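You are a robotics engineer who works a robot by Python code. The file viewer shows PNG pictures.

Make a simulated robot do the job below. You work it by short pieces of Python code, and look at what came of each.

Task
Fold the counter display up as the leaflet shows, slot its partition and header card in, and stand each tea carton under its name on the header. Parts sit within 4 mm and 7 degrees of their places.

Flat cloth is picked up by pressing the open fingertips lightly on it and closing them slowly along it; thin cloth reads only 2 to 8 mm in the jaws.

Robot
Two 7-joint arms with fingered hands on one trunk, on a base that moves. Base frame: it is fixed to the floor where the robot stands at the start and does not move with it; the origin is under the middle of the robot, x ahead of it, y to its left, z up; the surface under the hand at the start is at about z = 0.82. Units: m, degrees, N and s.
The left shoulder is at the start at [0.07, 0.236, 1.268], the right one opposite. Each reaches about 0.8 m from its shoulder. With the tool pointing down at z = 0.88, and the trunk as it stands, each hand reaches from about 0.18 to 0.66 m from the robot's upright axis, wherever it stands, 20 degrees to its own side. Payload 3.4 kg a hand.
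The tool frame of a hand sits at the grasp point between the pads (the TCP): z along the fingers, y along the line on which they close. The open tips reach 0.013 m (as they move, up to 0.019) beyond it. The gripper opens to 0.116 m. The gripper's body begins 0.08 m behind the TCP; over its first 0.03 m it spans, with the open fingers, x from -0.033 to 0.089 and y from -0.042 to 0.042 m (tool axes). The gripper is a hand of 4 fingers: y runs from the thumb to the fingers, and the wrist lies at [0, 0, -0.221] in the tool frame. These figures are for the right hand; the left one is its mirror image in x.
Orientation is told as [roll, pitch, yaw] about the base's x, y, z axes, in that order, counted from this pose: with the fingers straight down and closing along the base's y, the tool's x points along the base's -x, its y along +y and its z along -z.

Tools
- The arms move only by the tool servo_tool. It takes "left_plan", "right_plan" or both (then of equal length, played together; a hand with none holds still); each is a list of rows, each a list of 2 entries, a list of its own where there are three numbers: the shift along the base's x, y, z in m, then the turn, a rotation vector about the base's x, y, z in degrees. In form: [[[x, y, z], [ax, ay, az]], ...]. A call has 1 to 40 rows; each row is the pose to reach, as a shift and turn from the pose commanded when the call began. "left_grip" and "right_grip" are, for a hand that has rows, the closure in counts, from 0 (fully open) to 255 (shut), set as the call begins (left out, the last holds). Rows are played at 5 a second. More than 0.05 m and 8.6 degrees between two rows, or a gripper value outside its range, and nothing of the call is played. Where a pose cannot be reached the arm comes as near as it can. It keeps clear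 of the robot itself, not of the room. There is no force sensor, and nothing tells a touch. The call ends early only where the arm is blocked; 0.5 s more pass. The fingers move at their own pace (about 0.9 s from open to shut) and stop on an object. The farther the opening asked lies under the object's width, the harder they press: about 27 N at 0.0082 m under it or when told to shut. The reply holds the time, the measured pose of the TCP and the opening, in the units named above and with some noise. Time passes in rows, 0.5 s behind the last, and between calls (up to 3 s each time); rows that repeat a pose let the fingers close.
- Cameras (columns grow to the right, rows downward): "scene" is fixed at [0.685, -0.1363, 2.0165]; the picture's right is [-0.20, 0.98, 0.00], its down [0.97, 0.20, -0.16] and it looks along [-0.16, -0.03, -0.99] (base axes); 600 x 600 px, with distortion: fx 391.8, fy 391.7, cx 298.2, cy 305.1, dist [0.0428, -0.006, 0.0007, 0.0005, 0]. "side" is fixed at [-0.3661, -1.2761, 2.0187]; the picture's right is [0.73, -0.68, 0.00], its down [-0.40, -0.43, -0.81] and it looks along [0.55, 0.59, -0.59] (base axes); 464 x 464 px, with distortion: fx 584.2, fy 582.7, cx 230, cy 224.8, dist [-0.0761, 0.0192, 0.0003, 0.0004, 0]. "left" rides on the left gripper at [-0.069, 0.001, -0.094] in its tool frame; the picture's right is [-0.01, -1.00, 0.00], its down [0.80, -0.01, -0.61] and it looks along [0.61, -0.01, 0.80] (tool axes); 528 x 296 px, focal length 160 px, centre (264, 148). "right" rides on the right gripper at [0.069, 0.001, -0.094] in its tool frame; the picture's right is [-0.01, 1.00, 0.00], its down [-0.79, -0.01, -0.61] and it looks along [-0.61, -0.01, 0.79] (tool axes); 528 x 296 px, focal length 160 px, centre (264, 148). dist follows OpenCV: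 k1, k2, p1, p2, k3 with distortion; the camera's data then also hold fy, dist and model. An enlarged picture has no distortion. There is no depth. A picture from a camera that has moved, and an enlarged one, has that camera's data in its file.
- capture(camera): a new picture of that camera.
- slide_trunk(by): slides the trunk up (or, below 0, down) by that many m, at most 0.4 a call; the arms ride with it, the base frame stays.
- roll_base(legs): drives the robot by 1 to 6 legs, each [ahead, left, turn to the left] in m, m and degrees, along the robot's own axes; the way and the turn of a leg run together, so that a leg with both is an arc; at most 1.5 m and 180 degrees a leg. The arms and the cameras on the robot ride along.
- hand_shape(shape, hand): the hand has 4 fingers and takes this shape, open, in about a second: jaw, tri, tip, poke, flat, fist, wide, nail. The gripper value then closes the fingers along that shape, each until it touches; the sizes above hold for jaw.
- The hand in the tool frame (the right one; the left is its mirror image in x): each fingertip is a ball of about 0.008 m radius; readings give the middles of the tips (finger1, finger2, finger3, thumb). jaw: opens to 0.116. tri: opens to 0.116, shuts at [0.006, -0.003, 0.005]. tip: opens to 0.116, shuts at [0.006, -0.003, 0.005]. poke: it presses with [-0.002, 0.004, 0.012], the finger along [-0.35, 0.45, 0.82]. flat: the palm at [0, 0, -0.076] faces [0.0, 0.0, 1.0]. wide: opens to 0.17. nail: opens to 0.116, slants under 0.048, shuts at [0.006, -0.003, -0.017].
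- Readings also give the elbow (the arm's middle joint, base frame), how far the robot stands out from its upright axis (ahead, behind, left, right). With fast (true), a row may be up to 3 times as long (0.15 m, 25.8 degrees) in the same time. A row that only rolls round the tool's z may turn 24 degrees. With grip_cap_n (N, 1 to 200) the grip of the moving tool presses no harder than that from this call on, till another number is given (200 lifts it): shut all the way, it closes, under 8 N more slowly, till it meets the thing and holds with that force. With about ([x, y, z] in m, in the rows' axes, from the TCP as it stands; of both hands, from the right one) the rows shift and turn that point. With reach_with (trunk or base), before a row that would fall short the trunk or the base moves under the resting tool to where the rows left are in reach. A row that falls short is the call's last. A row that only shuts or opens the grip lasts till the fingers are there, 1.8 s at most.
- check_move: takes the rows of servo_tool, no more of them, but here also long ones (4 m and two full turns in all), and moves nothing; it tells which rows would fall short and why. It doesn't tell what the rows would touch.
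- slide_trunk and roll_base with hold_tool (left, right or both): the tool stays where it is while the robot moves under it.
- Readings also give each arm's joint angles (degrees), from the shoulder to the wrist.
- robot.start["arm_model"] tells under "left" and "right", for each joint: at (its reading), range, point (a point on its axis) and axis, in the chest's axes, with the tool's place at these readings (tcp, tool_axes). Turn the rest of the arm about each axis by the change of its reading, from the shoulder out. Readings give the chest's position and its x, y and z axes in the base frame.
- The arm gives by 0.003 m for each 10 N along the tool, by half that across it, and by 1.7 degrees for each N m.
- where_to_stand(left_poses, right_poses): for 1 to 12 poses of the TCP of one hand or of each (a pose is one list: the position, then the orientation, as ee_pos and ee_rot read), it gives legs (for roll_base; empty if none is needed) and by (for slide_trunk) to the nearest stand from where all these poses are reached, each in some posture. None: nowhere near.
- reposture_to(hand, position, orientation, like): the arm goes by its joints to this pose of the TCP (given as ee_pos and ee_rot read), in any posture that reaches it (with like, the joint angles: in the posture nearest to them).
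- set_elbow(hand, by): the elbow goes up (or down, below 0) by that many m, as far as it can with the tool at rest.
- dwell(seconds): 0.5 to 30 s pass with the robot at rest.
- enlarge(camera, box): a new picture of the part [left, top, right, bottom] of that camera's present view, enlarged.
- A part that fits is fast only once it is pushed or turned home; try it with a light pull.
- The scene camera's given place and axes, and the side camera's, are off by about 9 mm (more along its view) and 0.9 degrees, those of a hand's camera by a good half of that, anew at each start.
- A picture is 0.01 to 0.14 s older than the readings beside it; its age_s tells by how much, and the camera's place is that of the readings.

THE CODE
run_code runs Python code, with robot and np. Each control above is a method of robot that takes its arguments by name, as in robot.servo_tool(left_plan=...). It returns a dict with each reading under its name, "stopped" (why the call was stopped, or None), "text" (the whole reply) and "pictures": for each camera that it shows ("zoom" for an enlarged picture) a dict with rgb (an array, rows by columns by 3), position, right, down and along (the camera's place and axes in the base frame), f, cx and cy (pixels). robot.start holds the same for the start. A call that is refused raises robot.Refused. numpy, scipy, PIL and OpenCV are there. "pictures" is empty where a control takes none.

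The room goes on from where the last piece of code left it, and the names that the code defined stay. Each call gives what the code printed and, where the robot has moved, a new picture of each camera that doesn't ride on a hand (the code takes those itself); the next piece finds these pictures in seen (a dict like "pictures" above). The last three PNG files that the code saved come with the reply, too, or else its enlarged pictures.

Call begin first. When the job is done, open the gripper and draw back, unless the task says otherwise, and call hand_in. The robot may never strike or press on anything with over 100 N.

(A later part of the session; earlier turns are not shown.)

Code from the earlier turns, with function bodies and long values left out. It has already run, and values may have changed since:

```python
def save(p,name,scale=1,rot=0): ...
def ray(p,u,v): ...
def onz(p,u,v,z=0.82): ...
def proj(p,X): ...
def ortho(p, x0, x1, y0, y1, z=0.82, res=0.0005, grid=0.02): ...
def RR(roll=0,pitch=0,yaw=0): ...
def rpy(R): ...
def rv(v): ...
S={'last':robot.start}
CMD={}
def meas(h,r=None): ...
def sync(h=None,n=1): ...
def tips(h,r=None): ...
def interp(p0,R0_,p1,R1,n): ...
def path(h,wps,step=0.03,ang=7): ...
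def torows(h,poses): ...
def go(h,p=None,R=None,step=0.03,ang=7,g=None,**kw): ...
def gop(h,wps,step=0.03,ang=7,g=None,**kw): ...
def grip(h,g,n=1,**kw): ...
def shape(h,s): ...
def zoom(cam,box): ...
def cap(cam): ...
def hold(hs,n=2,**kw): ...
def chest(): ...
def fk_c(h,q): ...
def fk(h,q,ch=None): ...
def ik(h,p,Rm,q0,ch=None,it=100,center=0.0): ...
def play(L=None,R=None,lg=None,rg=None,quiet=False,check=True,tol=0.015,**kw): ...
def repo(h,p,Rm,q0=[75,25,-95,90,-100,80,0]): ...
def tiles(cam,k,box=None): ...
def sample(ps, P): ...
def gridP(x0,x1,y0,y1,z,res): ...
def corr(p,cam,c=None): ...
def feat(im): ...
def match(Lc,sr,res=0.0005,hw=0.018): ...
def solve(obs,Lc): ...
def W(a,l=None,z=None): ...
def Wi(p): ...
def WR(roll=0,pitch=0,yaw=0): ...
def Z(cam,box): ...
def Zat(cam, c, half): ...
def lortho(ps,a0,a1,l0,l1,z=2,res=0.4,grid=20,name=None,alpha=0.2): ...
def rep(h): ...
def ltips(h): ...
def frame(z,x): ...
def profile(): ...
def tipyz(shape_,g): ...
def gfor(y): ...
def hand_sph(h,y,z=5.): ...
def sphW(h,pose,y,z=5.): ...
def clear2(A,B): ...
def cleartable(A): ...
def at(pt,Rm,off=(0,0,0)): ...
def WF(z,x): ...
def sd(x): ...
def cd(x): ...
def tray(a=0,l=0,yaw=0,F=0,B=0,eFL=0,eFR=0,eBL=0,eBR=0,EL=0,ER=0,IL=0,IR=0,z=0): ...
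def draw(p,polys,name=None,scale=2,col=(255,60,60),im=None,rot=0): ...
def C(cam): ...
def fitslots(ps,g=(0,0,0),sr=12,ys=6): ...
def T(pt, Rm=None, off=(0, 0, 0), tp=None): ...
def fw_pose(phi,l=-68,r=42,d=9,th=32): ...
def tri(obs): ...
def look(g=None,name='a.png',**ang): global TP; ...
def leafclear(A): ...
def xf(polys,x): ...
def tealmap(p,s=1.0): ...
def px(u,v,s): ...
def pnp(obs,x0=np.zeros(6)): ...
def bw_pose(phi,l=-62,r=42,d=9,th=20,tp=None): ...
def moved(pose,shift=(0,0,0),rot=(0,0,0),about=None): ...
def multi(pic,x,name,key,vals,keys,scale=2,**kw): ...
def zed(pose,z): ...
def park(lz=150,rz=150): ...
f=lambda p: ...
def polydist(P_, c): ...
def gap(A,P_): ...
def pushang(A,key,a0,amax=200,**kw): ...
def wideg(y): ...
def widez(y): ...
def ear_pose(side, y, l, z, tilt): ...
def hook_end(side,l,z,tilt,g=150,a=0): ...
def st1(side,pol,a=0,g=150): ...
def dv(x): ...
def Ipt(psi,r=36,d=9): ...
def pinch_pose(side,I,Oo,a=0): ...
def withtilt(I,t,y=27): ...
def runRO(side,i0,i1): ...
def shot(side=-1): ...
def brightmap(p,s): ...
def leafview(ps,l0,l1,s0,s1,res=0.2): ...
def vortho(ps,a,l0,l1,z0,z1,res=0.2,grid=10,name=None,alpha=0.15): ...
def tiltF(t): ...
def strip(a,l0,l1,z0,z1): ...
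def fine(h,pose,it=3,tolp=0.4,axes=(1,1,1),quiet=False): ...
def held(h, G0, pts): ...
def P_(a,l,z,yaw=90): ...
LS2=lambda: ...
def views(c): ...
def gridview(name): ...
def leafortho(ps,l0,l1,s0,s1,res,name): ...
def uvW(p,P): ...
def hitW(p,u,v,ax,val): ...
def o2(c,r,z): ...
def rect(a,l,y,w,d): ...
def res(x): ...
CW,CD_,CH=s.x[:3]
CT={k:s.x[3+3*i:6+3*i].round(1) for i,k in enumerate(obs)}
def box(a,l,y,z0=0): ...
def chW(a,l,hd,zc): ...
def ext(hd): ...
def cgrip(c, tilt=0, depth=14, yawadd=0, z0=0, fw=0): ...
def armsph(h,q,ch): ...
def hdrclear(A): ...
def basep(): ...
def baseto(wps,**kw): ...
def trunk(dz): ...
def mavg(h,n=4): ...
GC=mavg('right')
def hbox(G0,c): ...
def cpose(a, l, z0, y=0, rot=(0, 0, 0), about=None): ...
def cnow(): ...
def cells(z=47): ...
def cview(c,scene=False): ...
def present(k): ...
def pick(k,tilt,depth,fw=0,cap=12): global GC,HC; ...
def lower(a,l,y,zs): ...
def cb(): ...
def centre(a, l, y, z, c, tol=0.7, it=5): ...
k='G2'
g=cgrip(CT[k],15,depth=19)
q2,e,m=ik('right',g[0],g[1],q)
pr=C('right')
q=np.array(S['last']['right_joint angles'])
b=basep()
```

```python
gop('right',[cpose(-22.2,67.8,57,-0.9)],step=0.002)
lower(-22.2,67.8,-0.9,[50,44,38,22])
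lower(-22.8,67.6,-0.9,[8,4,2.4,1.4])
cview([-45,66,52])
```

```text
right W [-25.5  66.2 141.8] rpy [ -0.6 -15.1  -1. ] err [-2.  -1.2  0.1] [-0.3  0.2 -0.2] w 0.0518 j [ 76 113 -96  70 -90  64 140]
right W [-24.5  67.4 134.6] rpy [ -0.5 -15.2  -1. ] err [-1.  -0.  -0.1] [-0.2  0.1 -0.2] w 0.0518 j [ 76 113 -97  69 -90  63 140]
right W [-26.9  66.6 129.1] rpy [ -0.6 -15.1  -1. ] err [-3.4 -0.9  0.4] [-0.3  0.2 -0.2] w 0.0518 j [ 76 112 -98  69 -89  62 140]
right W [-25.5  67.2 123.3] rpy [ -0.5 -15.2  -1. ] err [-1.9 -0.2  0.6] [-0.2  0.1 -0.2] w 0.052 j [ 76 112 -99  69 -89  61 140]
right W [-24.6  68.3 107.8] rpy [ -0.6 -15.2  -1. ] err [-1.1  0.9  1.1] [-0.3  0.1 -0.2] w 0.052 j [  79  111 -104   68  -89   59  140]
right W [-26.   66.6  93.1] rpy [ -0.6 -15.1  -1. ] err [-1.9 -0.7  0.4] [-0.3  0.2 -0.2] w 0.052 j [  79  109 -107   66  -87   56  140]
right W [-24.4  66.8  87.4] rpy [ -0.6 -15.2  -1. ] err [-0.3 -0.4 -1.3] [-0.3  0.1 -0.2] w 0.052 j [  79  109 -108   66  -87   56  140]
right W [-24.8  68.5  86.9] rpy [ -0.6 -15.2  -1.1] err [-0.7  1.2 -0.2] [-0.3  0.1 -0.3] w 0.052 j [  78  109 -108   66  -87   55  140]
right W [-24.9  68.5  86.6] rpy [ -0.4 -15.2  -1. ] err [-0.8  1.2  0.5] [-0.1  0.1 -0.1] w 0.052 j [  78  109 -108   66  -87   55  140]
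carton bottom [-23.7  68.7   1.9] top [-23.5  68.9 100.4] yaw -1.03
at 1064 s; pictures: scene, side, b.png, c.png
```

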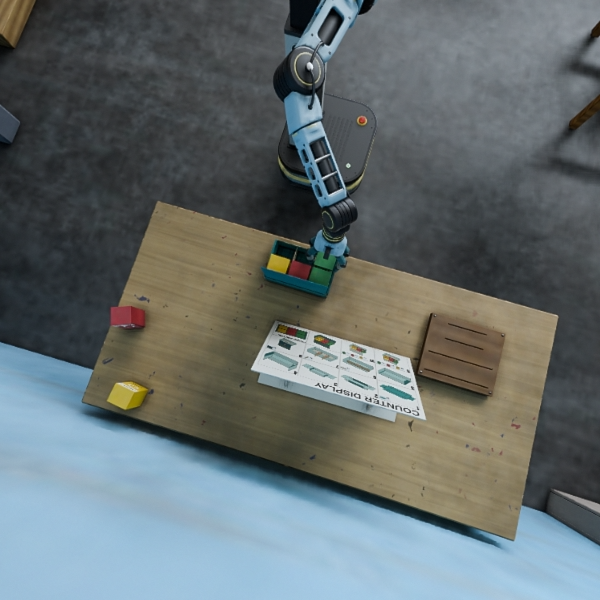

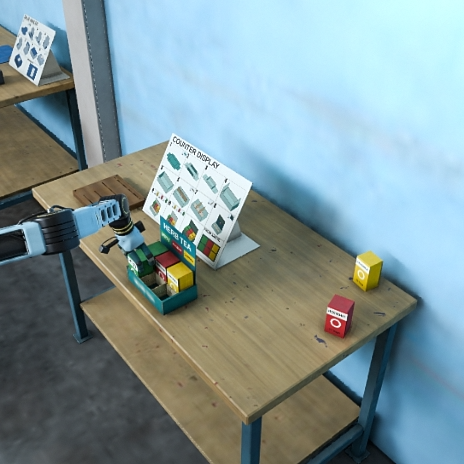

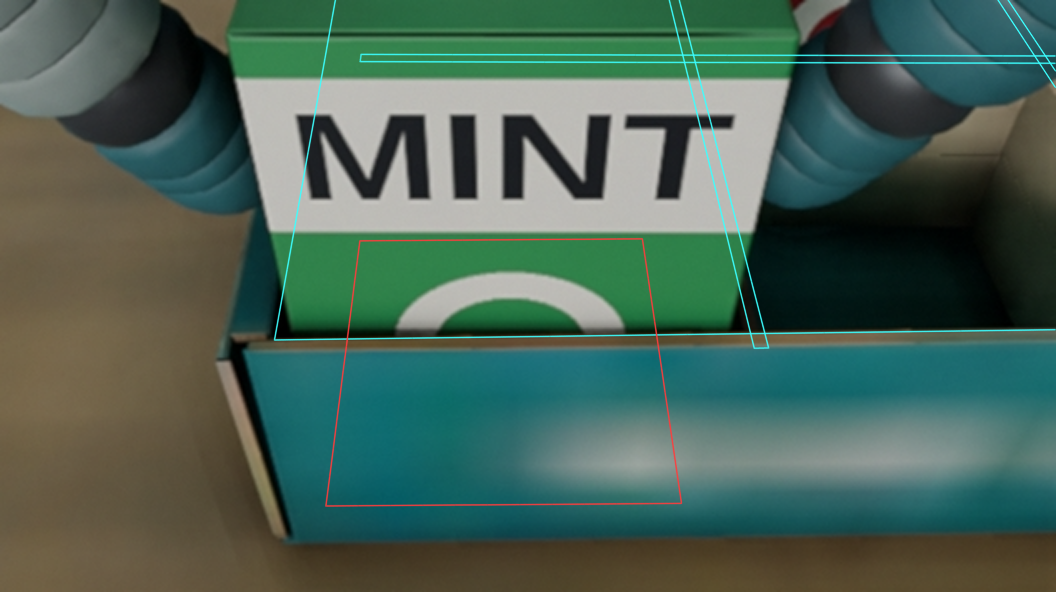

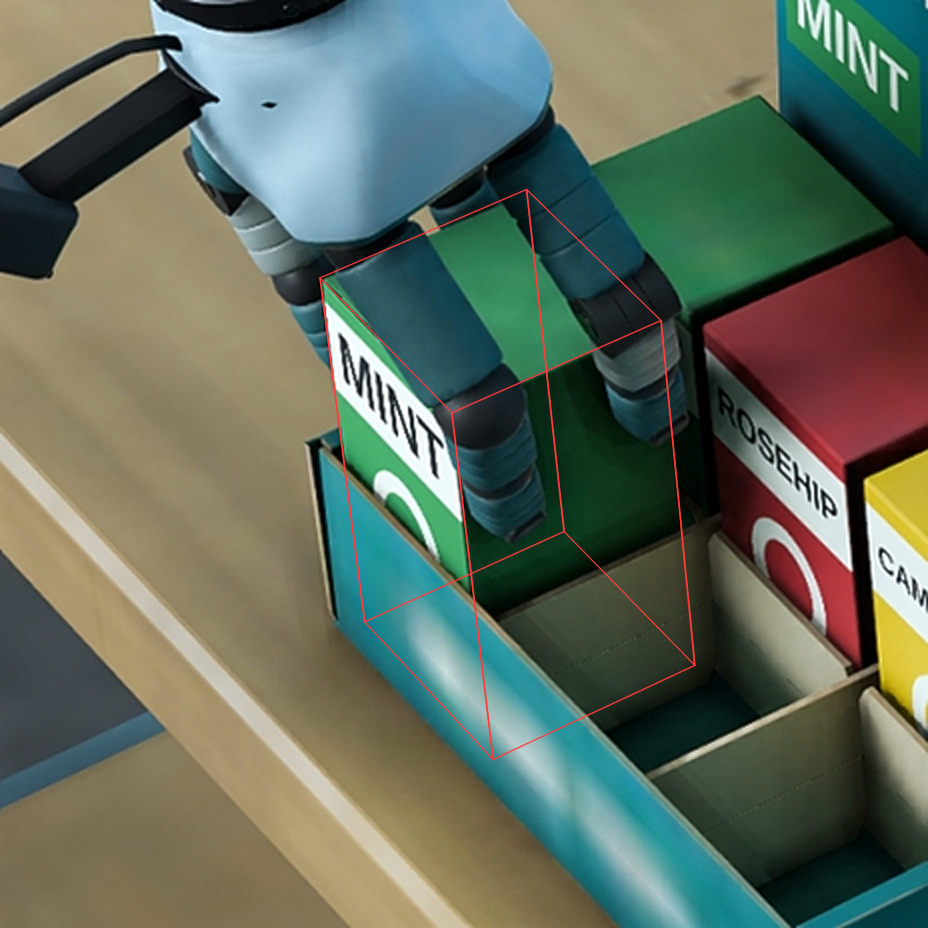

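```python
grip('right',gfor(43),n=4)
gop('right',[moved(CMD['right'],(-6,0,40))],step=0.01)
gop('right',[moved(CMD['right'],(0,0,50))],step=0.02)
baseto([(-810,-490,90),(-400,-490,90),(-332,-490,90)])
k='Y2'
gop('right',[cgrip(CT[k],16,depth=18,z0=90),cgrip(CT[k],16,depth=18,z0=45)],step=0.02,g=gfor(46))
pr=C('right'); draw(pr,box(*CT['Y2'])+box(*CT['R2']),'b.png',2,rot=2)
gridview('a.png')
```

```text
right W [-25.4  67.8  85.1] rpy [ -0.5 -15.2  -1. ] err [-1.3  0.6 -1. ] [-0.2  0.1 -0.2] w 0.0693 j [  78  109 -108   66  -87   55  140]
right W [-29.5  67.4 126.3] rpy [ -0.5 -15.2  -1. ] err [0.6 0.2 0.2] [-0.2  0.1 -0.2] w 0.0693 j [ 76 113 -99  71 -90  62 141]
right W [-30.   67.5 175. ] rpy [ -0.5 -15.2  -1. ] err [ 0.1  0.2 -1.1] [-0.2  0.1 -0.2] w 0.0693 j [ 79 116 -92  73 -94  70 140]
base [-339.9 -487.1   89.9] None []
right W [ 444.3 -314.   175.3] rpy [ -0.5 -15.2  -0.9] err [0. 0. 0.] [0. 0. 0.] w 0.0693 j [ 79 116 -92  73 -94  70 140]
right W [ 504.6 -363.1  130.7] rpy [  0.1 -15.7  -8.2] err [ 0.6 -0.6  0.4] [0.1 0.3 0.2] w 0.075 j [  81  106 -107   46  -81   61  130]
at 1077 s; pictures: scene, side, b.png, a.png
```

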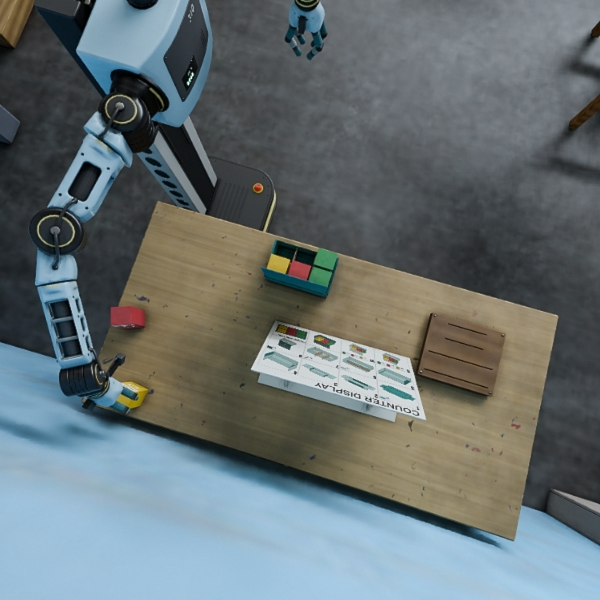

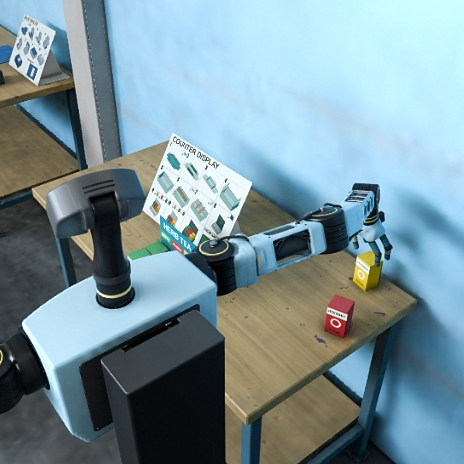

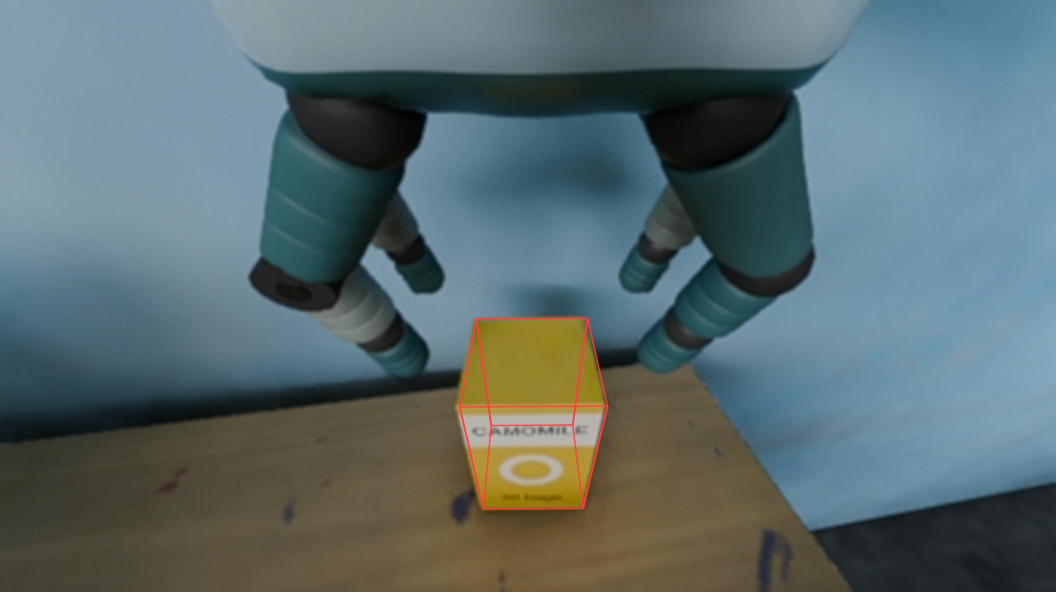

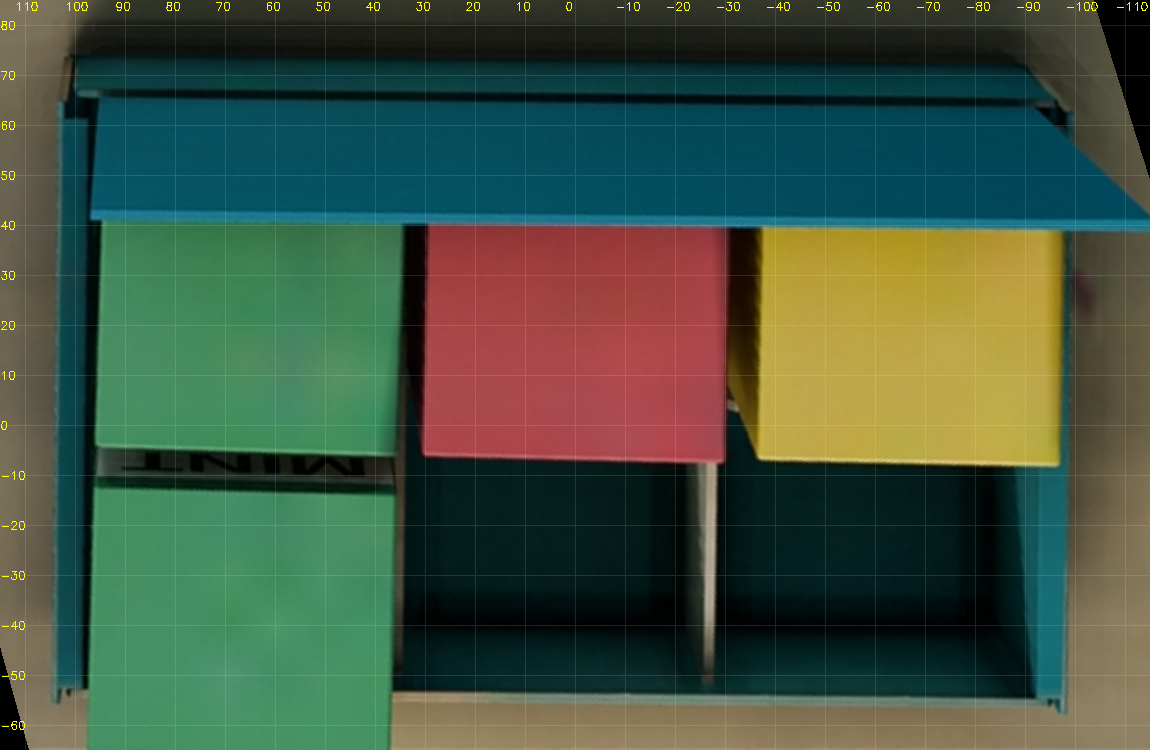

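```python
CT['Y2']=np.array([505.6,-361.6,-8.4])
pick('Y2',16,18)
```

```text
right W [ 505.9 -361.2   84.5] rpy [  0.1 -15.7  -8.3] err [ 1.6  0.2 -0.8] [0.1 0.3 0.1] w 0.075 j [  84   99 -124   40  -66   53  126]
fine right [ 503.8 -363.    87.4] res [-0.4 -1.6  2.1] [ 0.16 -0.23  0.16]
right W [ 504.  -362.6   87.3] rpy [  0.2 -16.2  -8.3] err [ 1.1 -1.1  1.3] [ 0.3 -0.   0.2] w 0.0515 j [  83  101 -122   42  -69   53  128]
right W [ 504.5 -360.7  101.6] rpy [  0.1 -16.2  -8.3] err [1.6 0.9 0.6] [ 0.2 -0.   0.2] w 0.0515 j [  85  104 -116   45  -76   56  129]
right W [ 504.5 -361.2  147.3] rpy [  0.1 -16.2  -8.3] err [1.5 0.4 1.3] [ 0.2 -0.   0.2] w 0.0515 j [  80  108 -102   49  -84   64  131]
carton bottom [ 506.  -360.3   60. ] top [ 506.1 -360.1  158.5] yaw -8.43
[[0.0184, 0.0345, 0.0047], [-0.0194, 0.0337, 0.0053], [-0.0191, -0.0329, 0.0048], [0.0175, -0.033, 0.005]]
at 1085 s; pictures: scene, side, b.png, c.png
```

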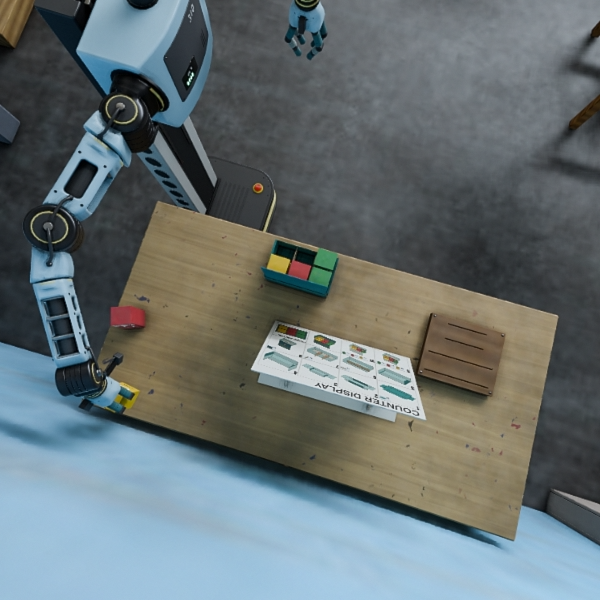

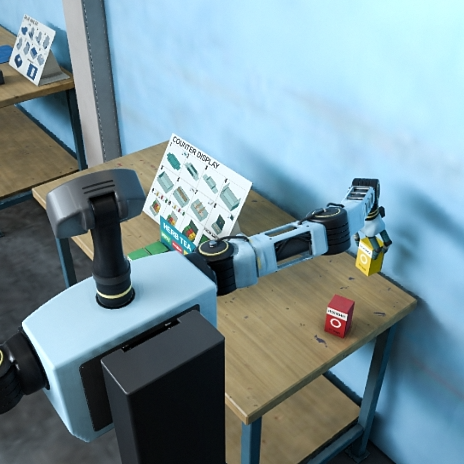

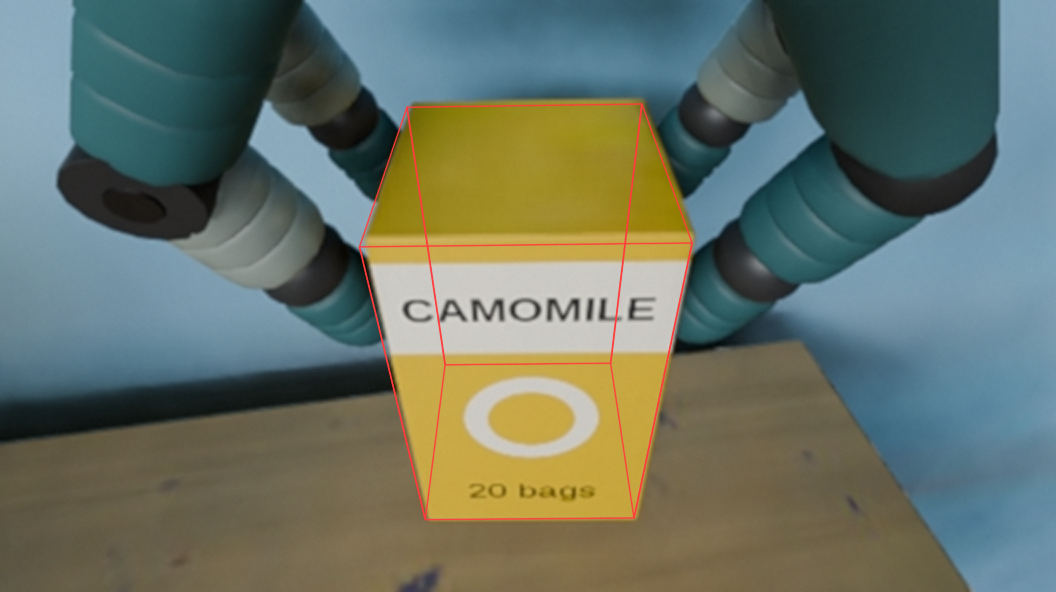

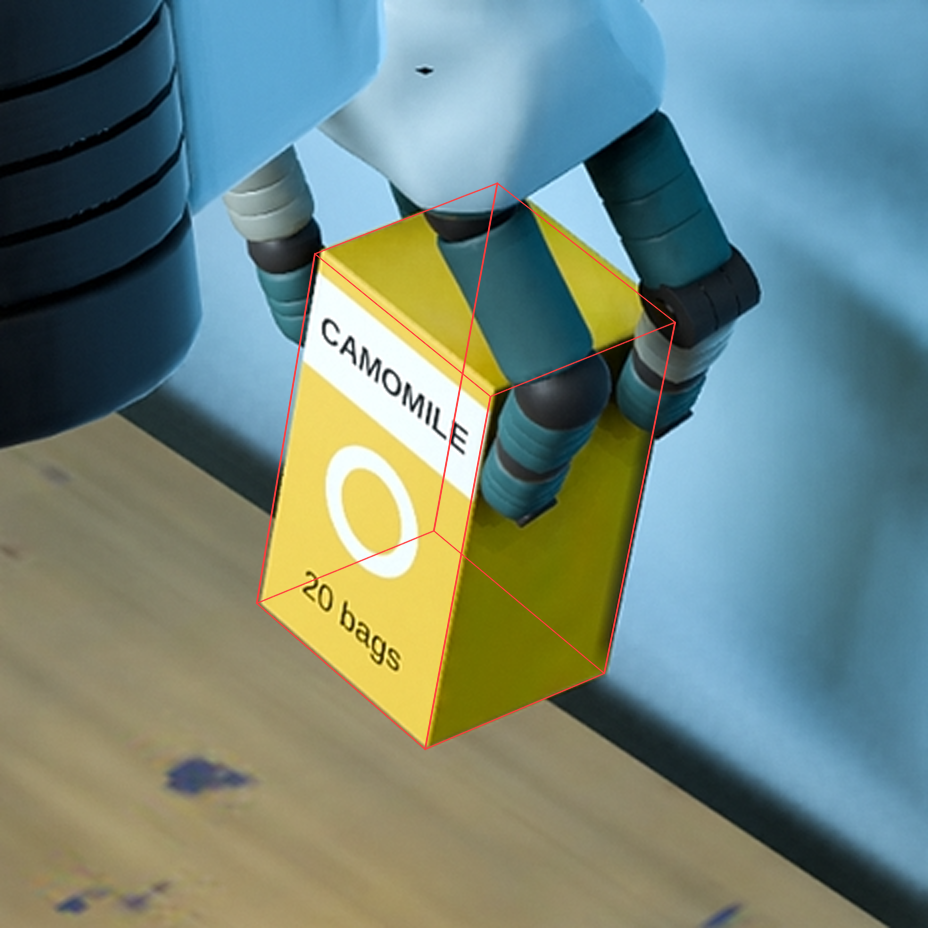

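```python
HC=np.array([505.8,-361.8,-8.4])
b=basep(); gop('right',[cpose(500,-355,125,-4),cpose(b[0]+790,b[1]+160,125,-1)],step=0.015)
baseto([(-820,-487,90),(-820,-222,90)])
gop('right',[cpose(-28,-60,110,-1),cpose(-26,-60,66,-1)],step=0.01)
gop('right',[cpose(-25.3,-60,57.5,-1)],step=0.003)
cview([-47,-60,52],scene=True)
```

```text
right W [ 447.5 -327.7  210.5] rpy [  0.  -16.4  -1.1] err [-0.9  0.5 -1.8] [-0.2 -0.2 -0.3] w 0.0515 j [ 77 119 -86  75 -94  74 139]
base [-817.1 -222.1   89.7] None []
right W [-28.2 -64.8 211.4] rpy [  0.2 -16.2  -1.3] err [0. 0. 0.] [0. 0. 0.] w 0.0515 j [ 77 119 -85  75 -94  74 139]
right W [-28.4 -60.8 155.6] rpy [  0.1 -16.3  -0.8] err [-0.7  0.3  2.3] [-0.1 -0.1  0.1] w 0.0515 j [ 77 116 -96  73 -92  64 140]
right W [-27.6 -61.7 145.3] rpy [  0.1 -16.3  -0.8] err [-0.6 -0.6  0.5] [-0.1 -0.1  0.1] w 0.0515 j [ 77 116 -97  72 -91  63 140]
carton bottom [-25.8 -60.8  58. ] top [-26.  -60.6 156.5] yaw -0.93
at 1096 s; pictures: scene, side, b.png, c.png, a.png
```

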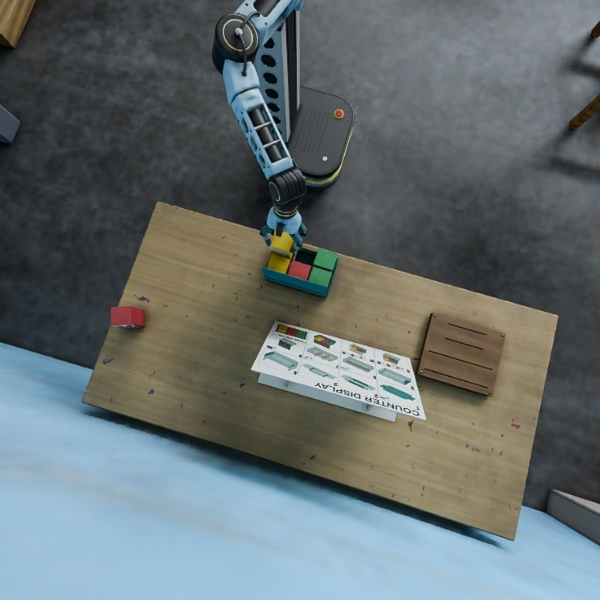

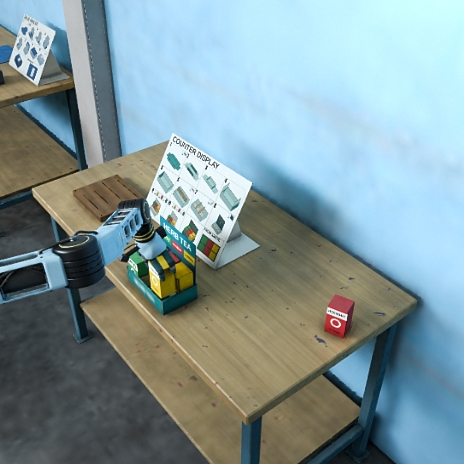

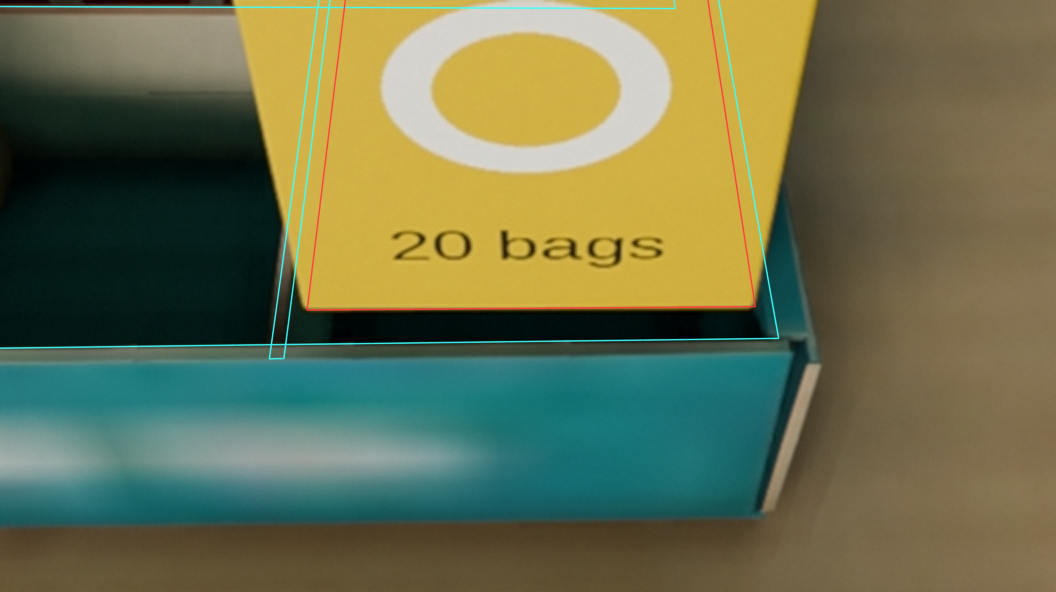

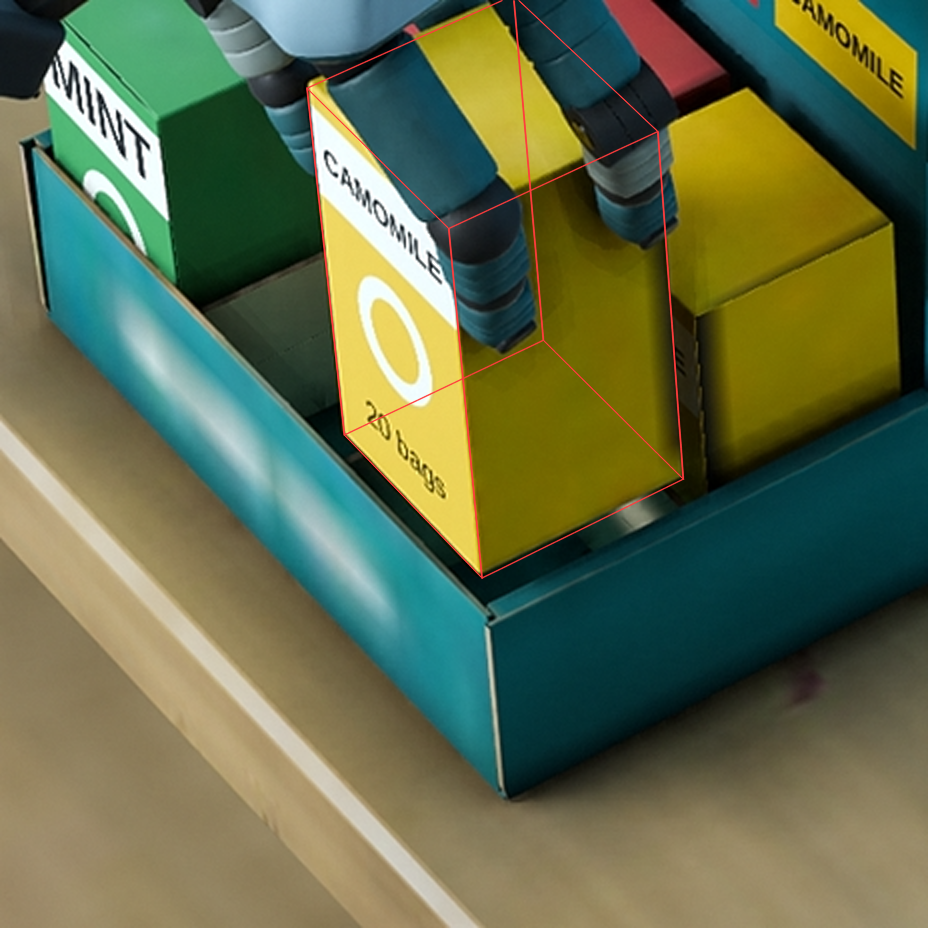

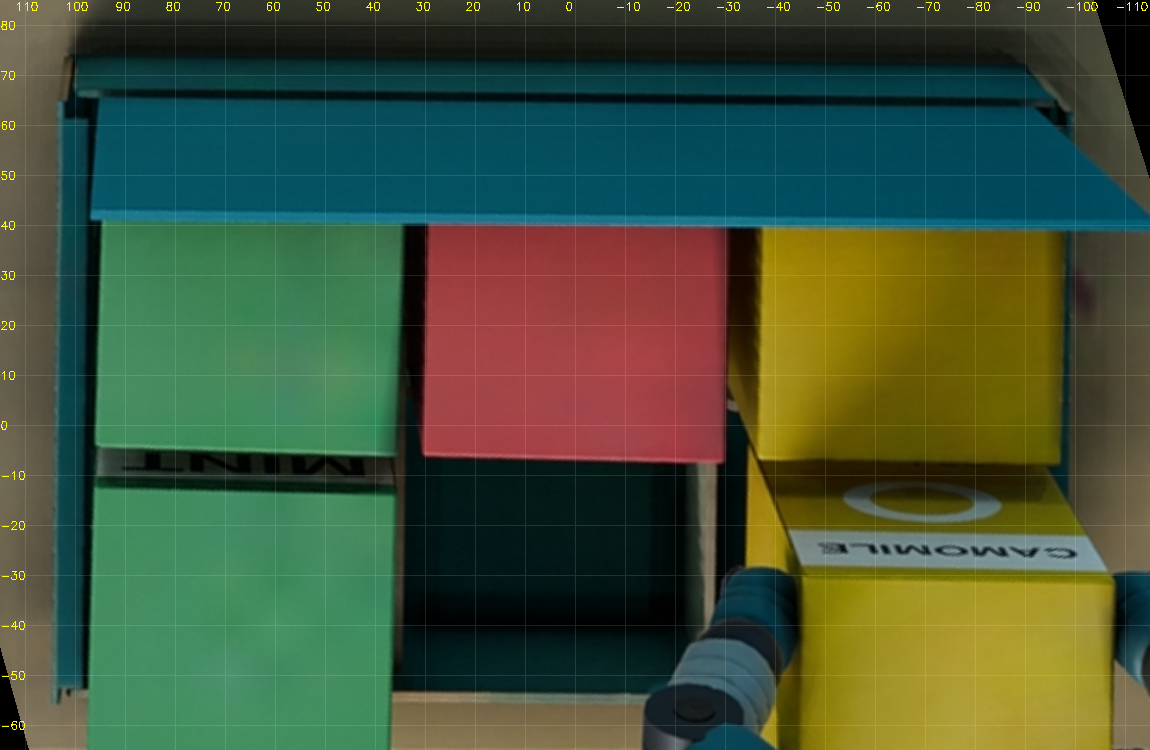

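```python
lower(-24.6,-59.6,-0.9,[54,49.5])
c=centre(-26.2,-60.2,-0.9,49,(0.6,0.5),tol=0.8,it=3)
lower(-26.2+c[0],-60.2+c[1],-0.9,[46,43,38,22])
lower(-26.0+c[0],-60.2+c[1],-0.9,[8,4,2.2,1.0])
cview([-47,-60,52])
```

```text
right W [-28.6 -61.2 141.5] rpy [  0.1 -16.3  -0.8] err [-2.3 -0.5  0.2] [-0.1 -0.1 -0. ] w 0.0515 j [ 77 116 -98  72 -91  62 140]
right W [-28.6 -60.6 137.9] rpy [  0.1 -16.3  -0.8] err [-2.3  0.1  1.1] [-0.1 -0.1 -0. ] w 0.0515 j [ 77 115 -99  72 -91  61 140]
  centre [-27.4 -61.2  49.1] [0.6 0.5]
  centre [-27.4 -60.8  48.9] [1.2 1. ]
  centre [-27.2 -60.7  48.7] [1.8 1.3]
right W [-26.4 -60.2 134.3] rpy [  0.1 -16.5  -0.8] err [-0.8 -0.2  1. ] [-0.1 -0.3 -0. ] w 0.0515 j [ 77 115 -99  71 -91  61 140]
right W [-27.3 -61.6 131. ] rpy [ -0.1 -16.3  -0.7] err [-1.8 -1.6  0.7] [-0.3 -0.1  0. ] w 0.0515 j [  77  115 -100   71  -90   60  140]
right W [-27.1 -60.6 126.7] rpy [  0.  -16.3  -0.7] err [-1.5 -0.7  1.4] [-0.2 -0.1  0. ] w 0.0515 j [  77  114 -101   71  -90   59  140]
right W [-26.6 -60.  109.9] rpy [  0.  -16.3  -0.7] err [-1.  -0.   0.6] [-0.2 -0.1  0. ] w 0.0515 j [  78  113 -103   70  -89   57  140]
right W [-27.  -60.   95.5] rpy [  0.  -16.3  -0.7] err [-1.6 -0.1  0.2] [-0.2 -0.1  0. ] w 0.0515 j [  78  112 -106   68  -88   55  140]
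right W [-26.7 -60.3  91.2] rpy [  0.  -16.3  -0.7] err [-1.4 -0.3 -0.1] [-0.2 -0.1  0. ] w 0.0515 j [  78  111 -107   68  -88   54  140]
right W [-27.  -59.7  90.1] rpy [  0.  -16.3  -0.7] err [-1.6  0.2  0.6] [-0.2 -0.1  0. ] w 0.0515 j [  78  111 -107   68  -87   54  140]
right W [-27.3 -61.   88. ] rpy [  0.  -16.3  -0.7] err [-1.9 -1.  -0.3] [-0.2 -0.1  0. ] w 0.0515 j [  77  111 -108   68  -87   53  140]
carton bottom [-25.5 -60.2   0.7] top [-25.6 -59.8  99.2] yaw -0.86
at 1106 s; pictures: scene, side, b.png, c.png
```

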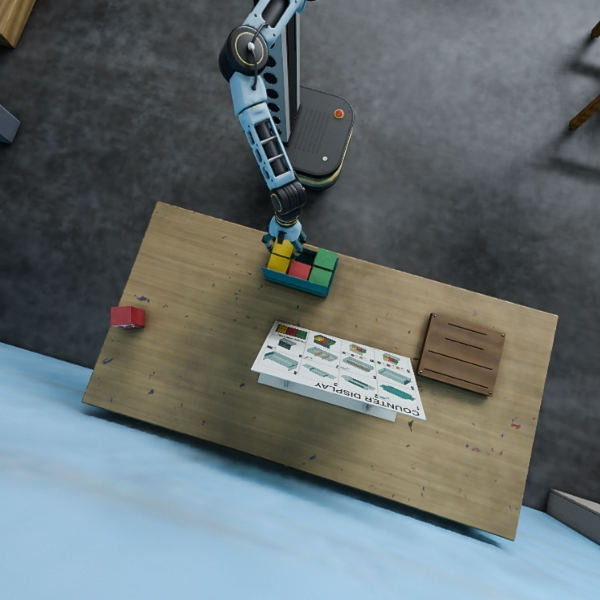

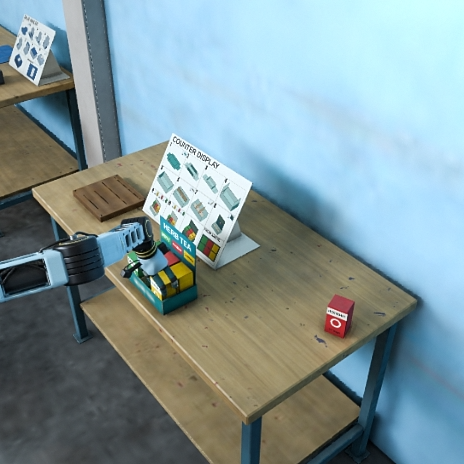

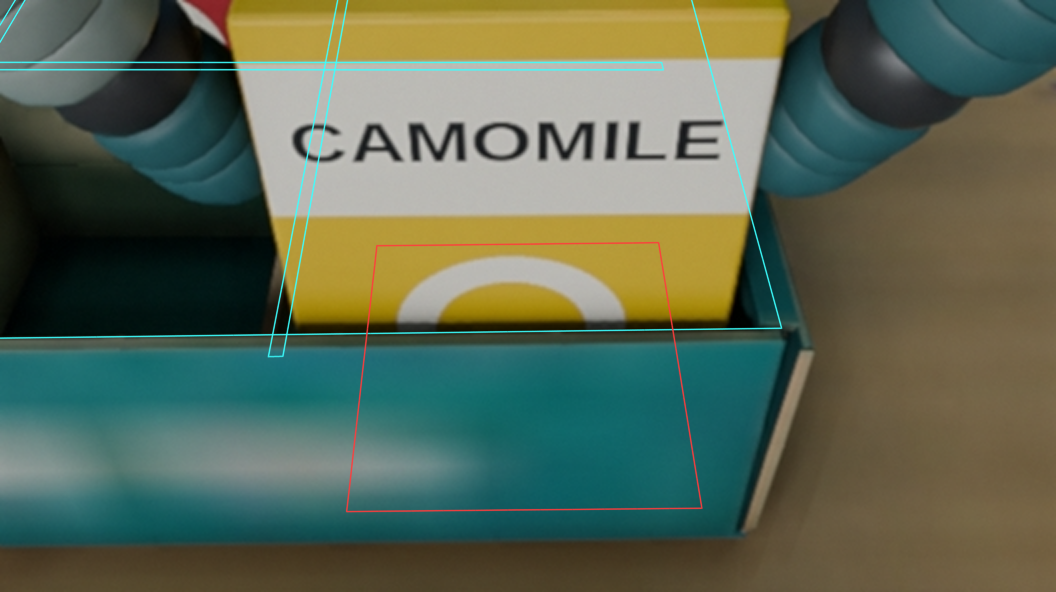

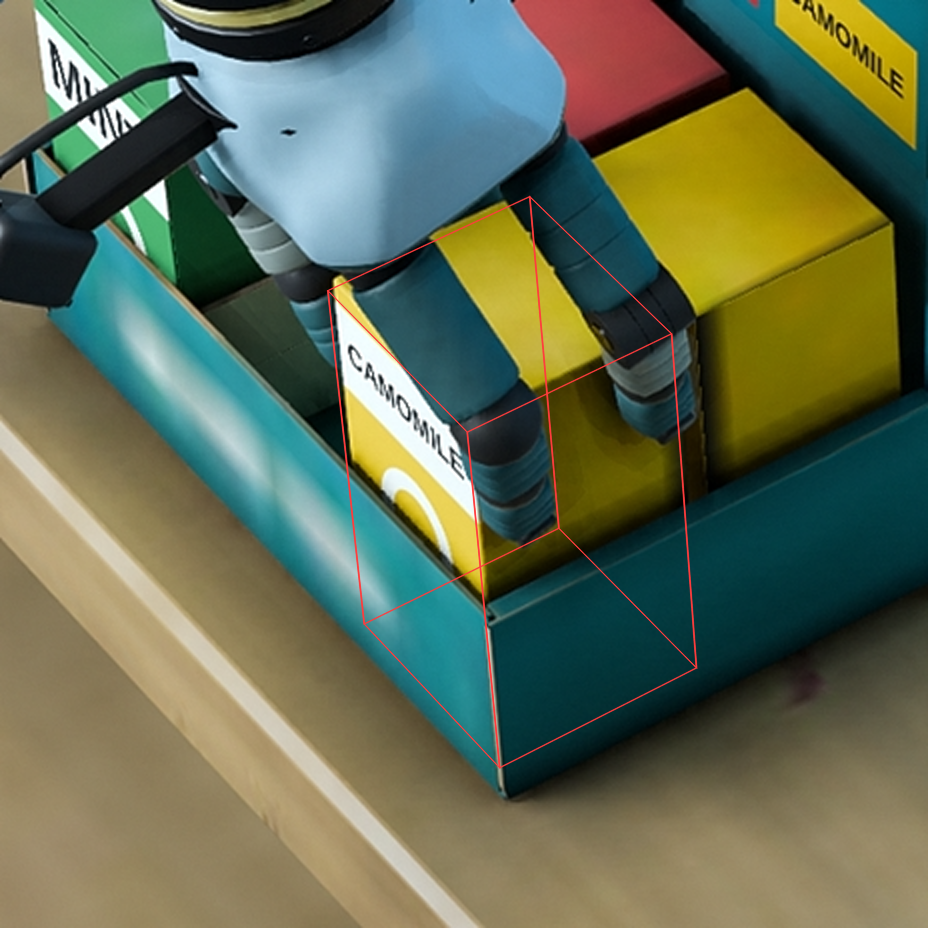

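```python
grip('right',gfor(43),n=4)
gop('right',[moved(CMD['right'],(-6,0,40))],step=0.01)
gop('right',[moved(CMD['right'],(0,0,50))],step=0.02)
baseto([(-817,-610,90),(-445,-610,90)])
k='R2'
gop('right',[cgrip(CT[k],0,depth=5,z0=80),cgrip(CT[k],0,depth=5,z0=35)],step=0.02,g=gfor(46))
pr=C('right'); draw(pr,box(*CT['R2']),'b.png',2,rot=2)
gridview('a.png')
```

```text
right W [-26.4 -59.7  88.1] rpy [  0.  -16.3  -0.7] err [-1.   0.3 -0.2] [-0.2 -0.1  0. ] w 0.0694 j [  77  111 -108   68  -87   53  140]
right W [-33.1 -59.8 128.3] rpy [  0.  -16.3  -0.7] err [-1.8  0.1 -0. ] [-0.2 -0.1  0. ] w 0.0694 j [  81  116 -102   73  -93   61  141]
right W [-32.  -61.6 179.3] rpy [  0.1 -16.3  -0.7] err [-0.7 -1.7  1. ] [-0.1 -0.1  0.1] w 0.0694 j [ 78 118 -92  75 -94  68 140]
base [-433.  -609.2   89.4] None []
right W [ 353.8 -452.3  177.8] rpy [  0.1 -16.3  -1. ] err [0. 0. 0.] [0. 0. 0.] w 0.0694 j [ 78 118 -92  75 -94  68 140]
right W [ 297.8 -441.7  135.4] rpy [-0.1 -0.1 20.9] err [ 0.  -0.5  1.9] [-0.1 -0.1  0.1] w 0.0752 j [ 81 114 -99  71 -81  74 114]
at 1117 s; pictures: scene, side, b.png, a.png
```

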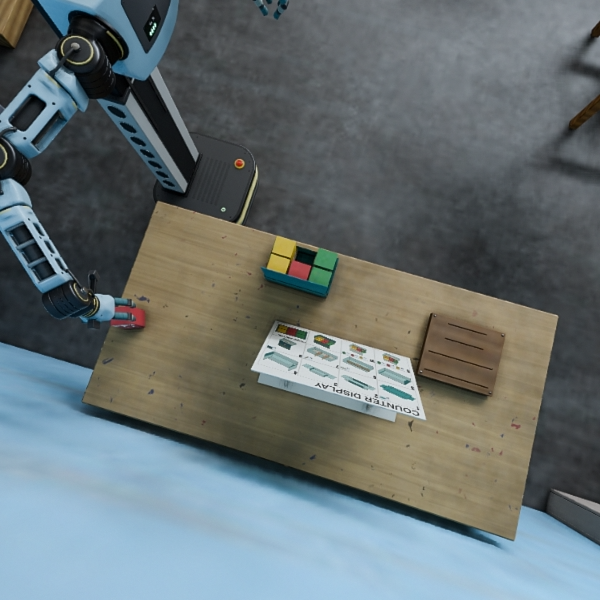

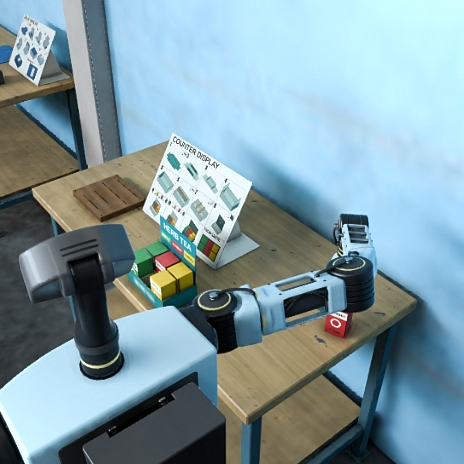

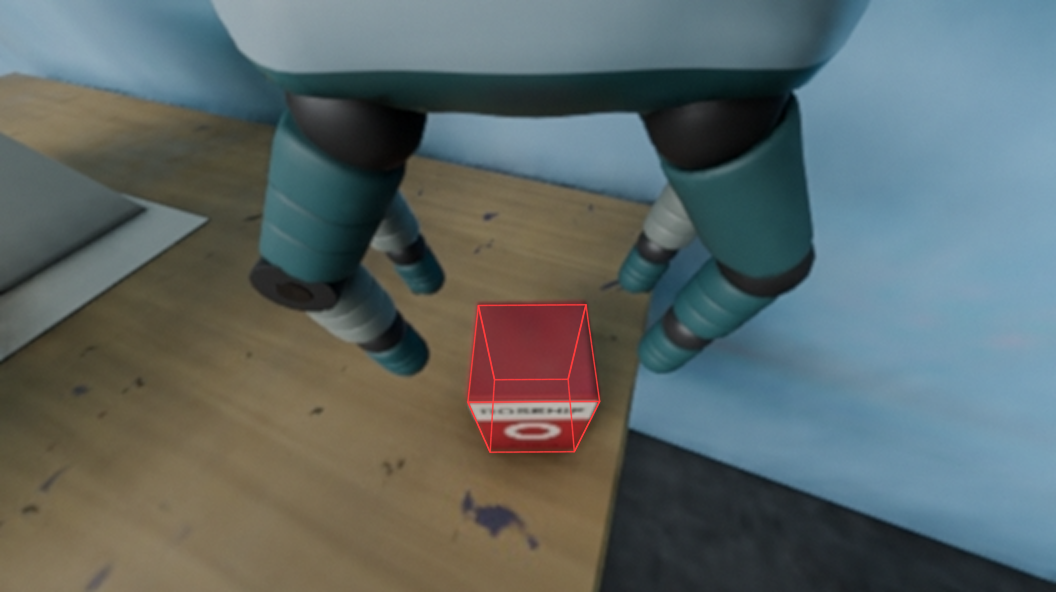

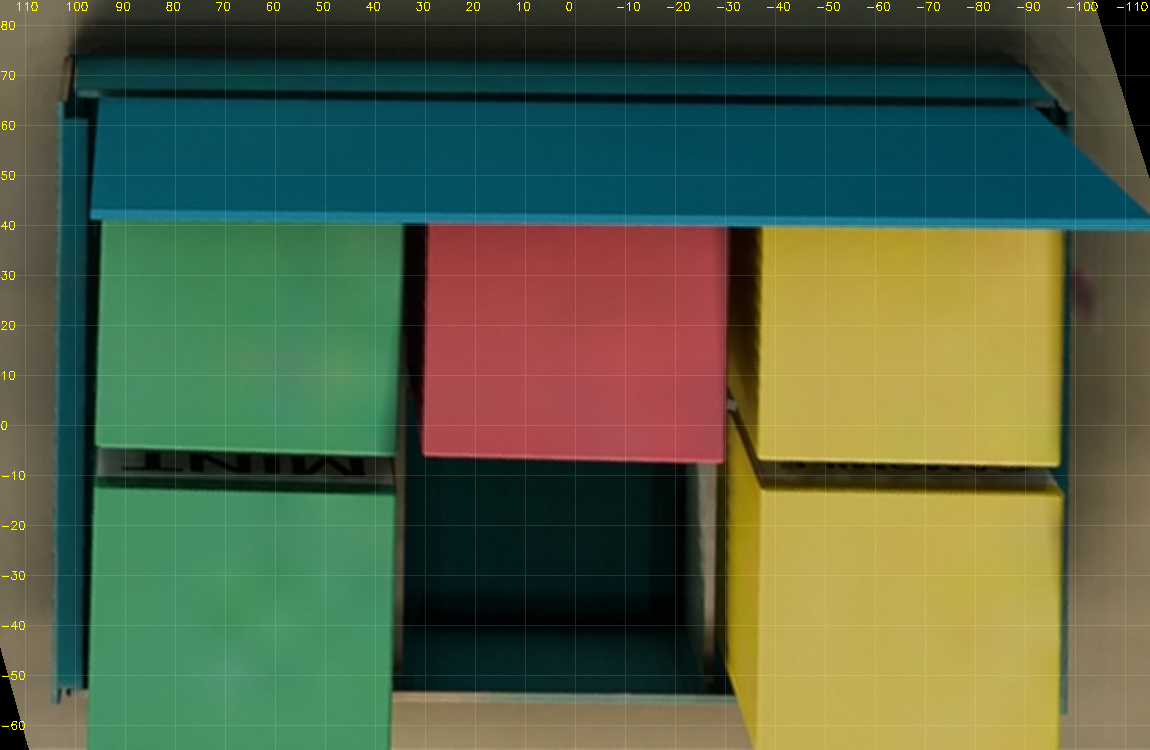

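```python
CT['R2']=np.array([298.2,-441.0,20.8])
pick('R2',0,5.5,cap=10)
print('tip depth',CH-(Wi(GC[0])[2]-5))
```

```text
right W [ 297.6 -441.1   98.3] rpy [-0.1 -0.1 20.9] err [-0.6 -0.1  0.3] [-0.1 -0.1  0.1] w 0.0752 j [  81  111 -106   68  -77   68  113]
fine right [ 297.4 -441.5   98. ] res [-0.8 -0.5 -0. ] [-0.06 -0.13  0.1 ]
right W [ 297.4 -441.6   98. ] rpy [-0.1 -0.1 20.9] err [-0.8 -0.6 -0. ] [-0.1 -0.1  0.1] w 0.0522 j [  81  111 -106   68  -77   68  113]
right W [ 296.4 -440.6  114. ] rpy [-0.1 -0.1 20.9] err [-1.8  0.4  1. ] [-0.1 -0.1  0.1] w 0.0522 j [  80  112 -103   70  -78   70  113]
right W [ 298.6 -443.   158.8] rpy [-0.1 -0.1 20.9] err [ 0.4 -2.   0.8] [-0.1 -0.1  0.1] w 0.0522 j [ 81 115 -95  72 -82  78 114]
carton bottom [ 299.4 -442.4   60.7] top [ 299.4 -442.4  159.3] yaw 20.8
[[0.0188, 0.0334, 0.0041], [-0.019, 0.0334, 0.0042], [-0.0187, -0.034, 0.0047], [0.018, -0.034, 0.0039]]
tip depth 5.489435555699544
at 1125 s; pictures: scene, side, b.png, c.png
```

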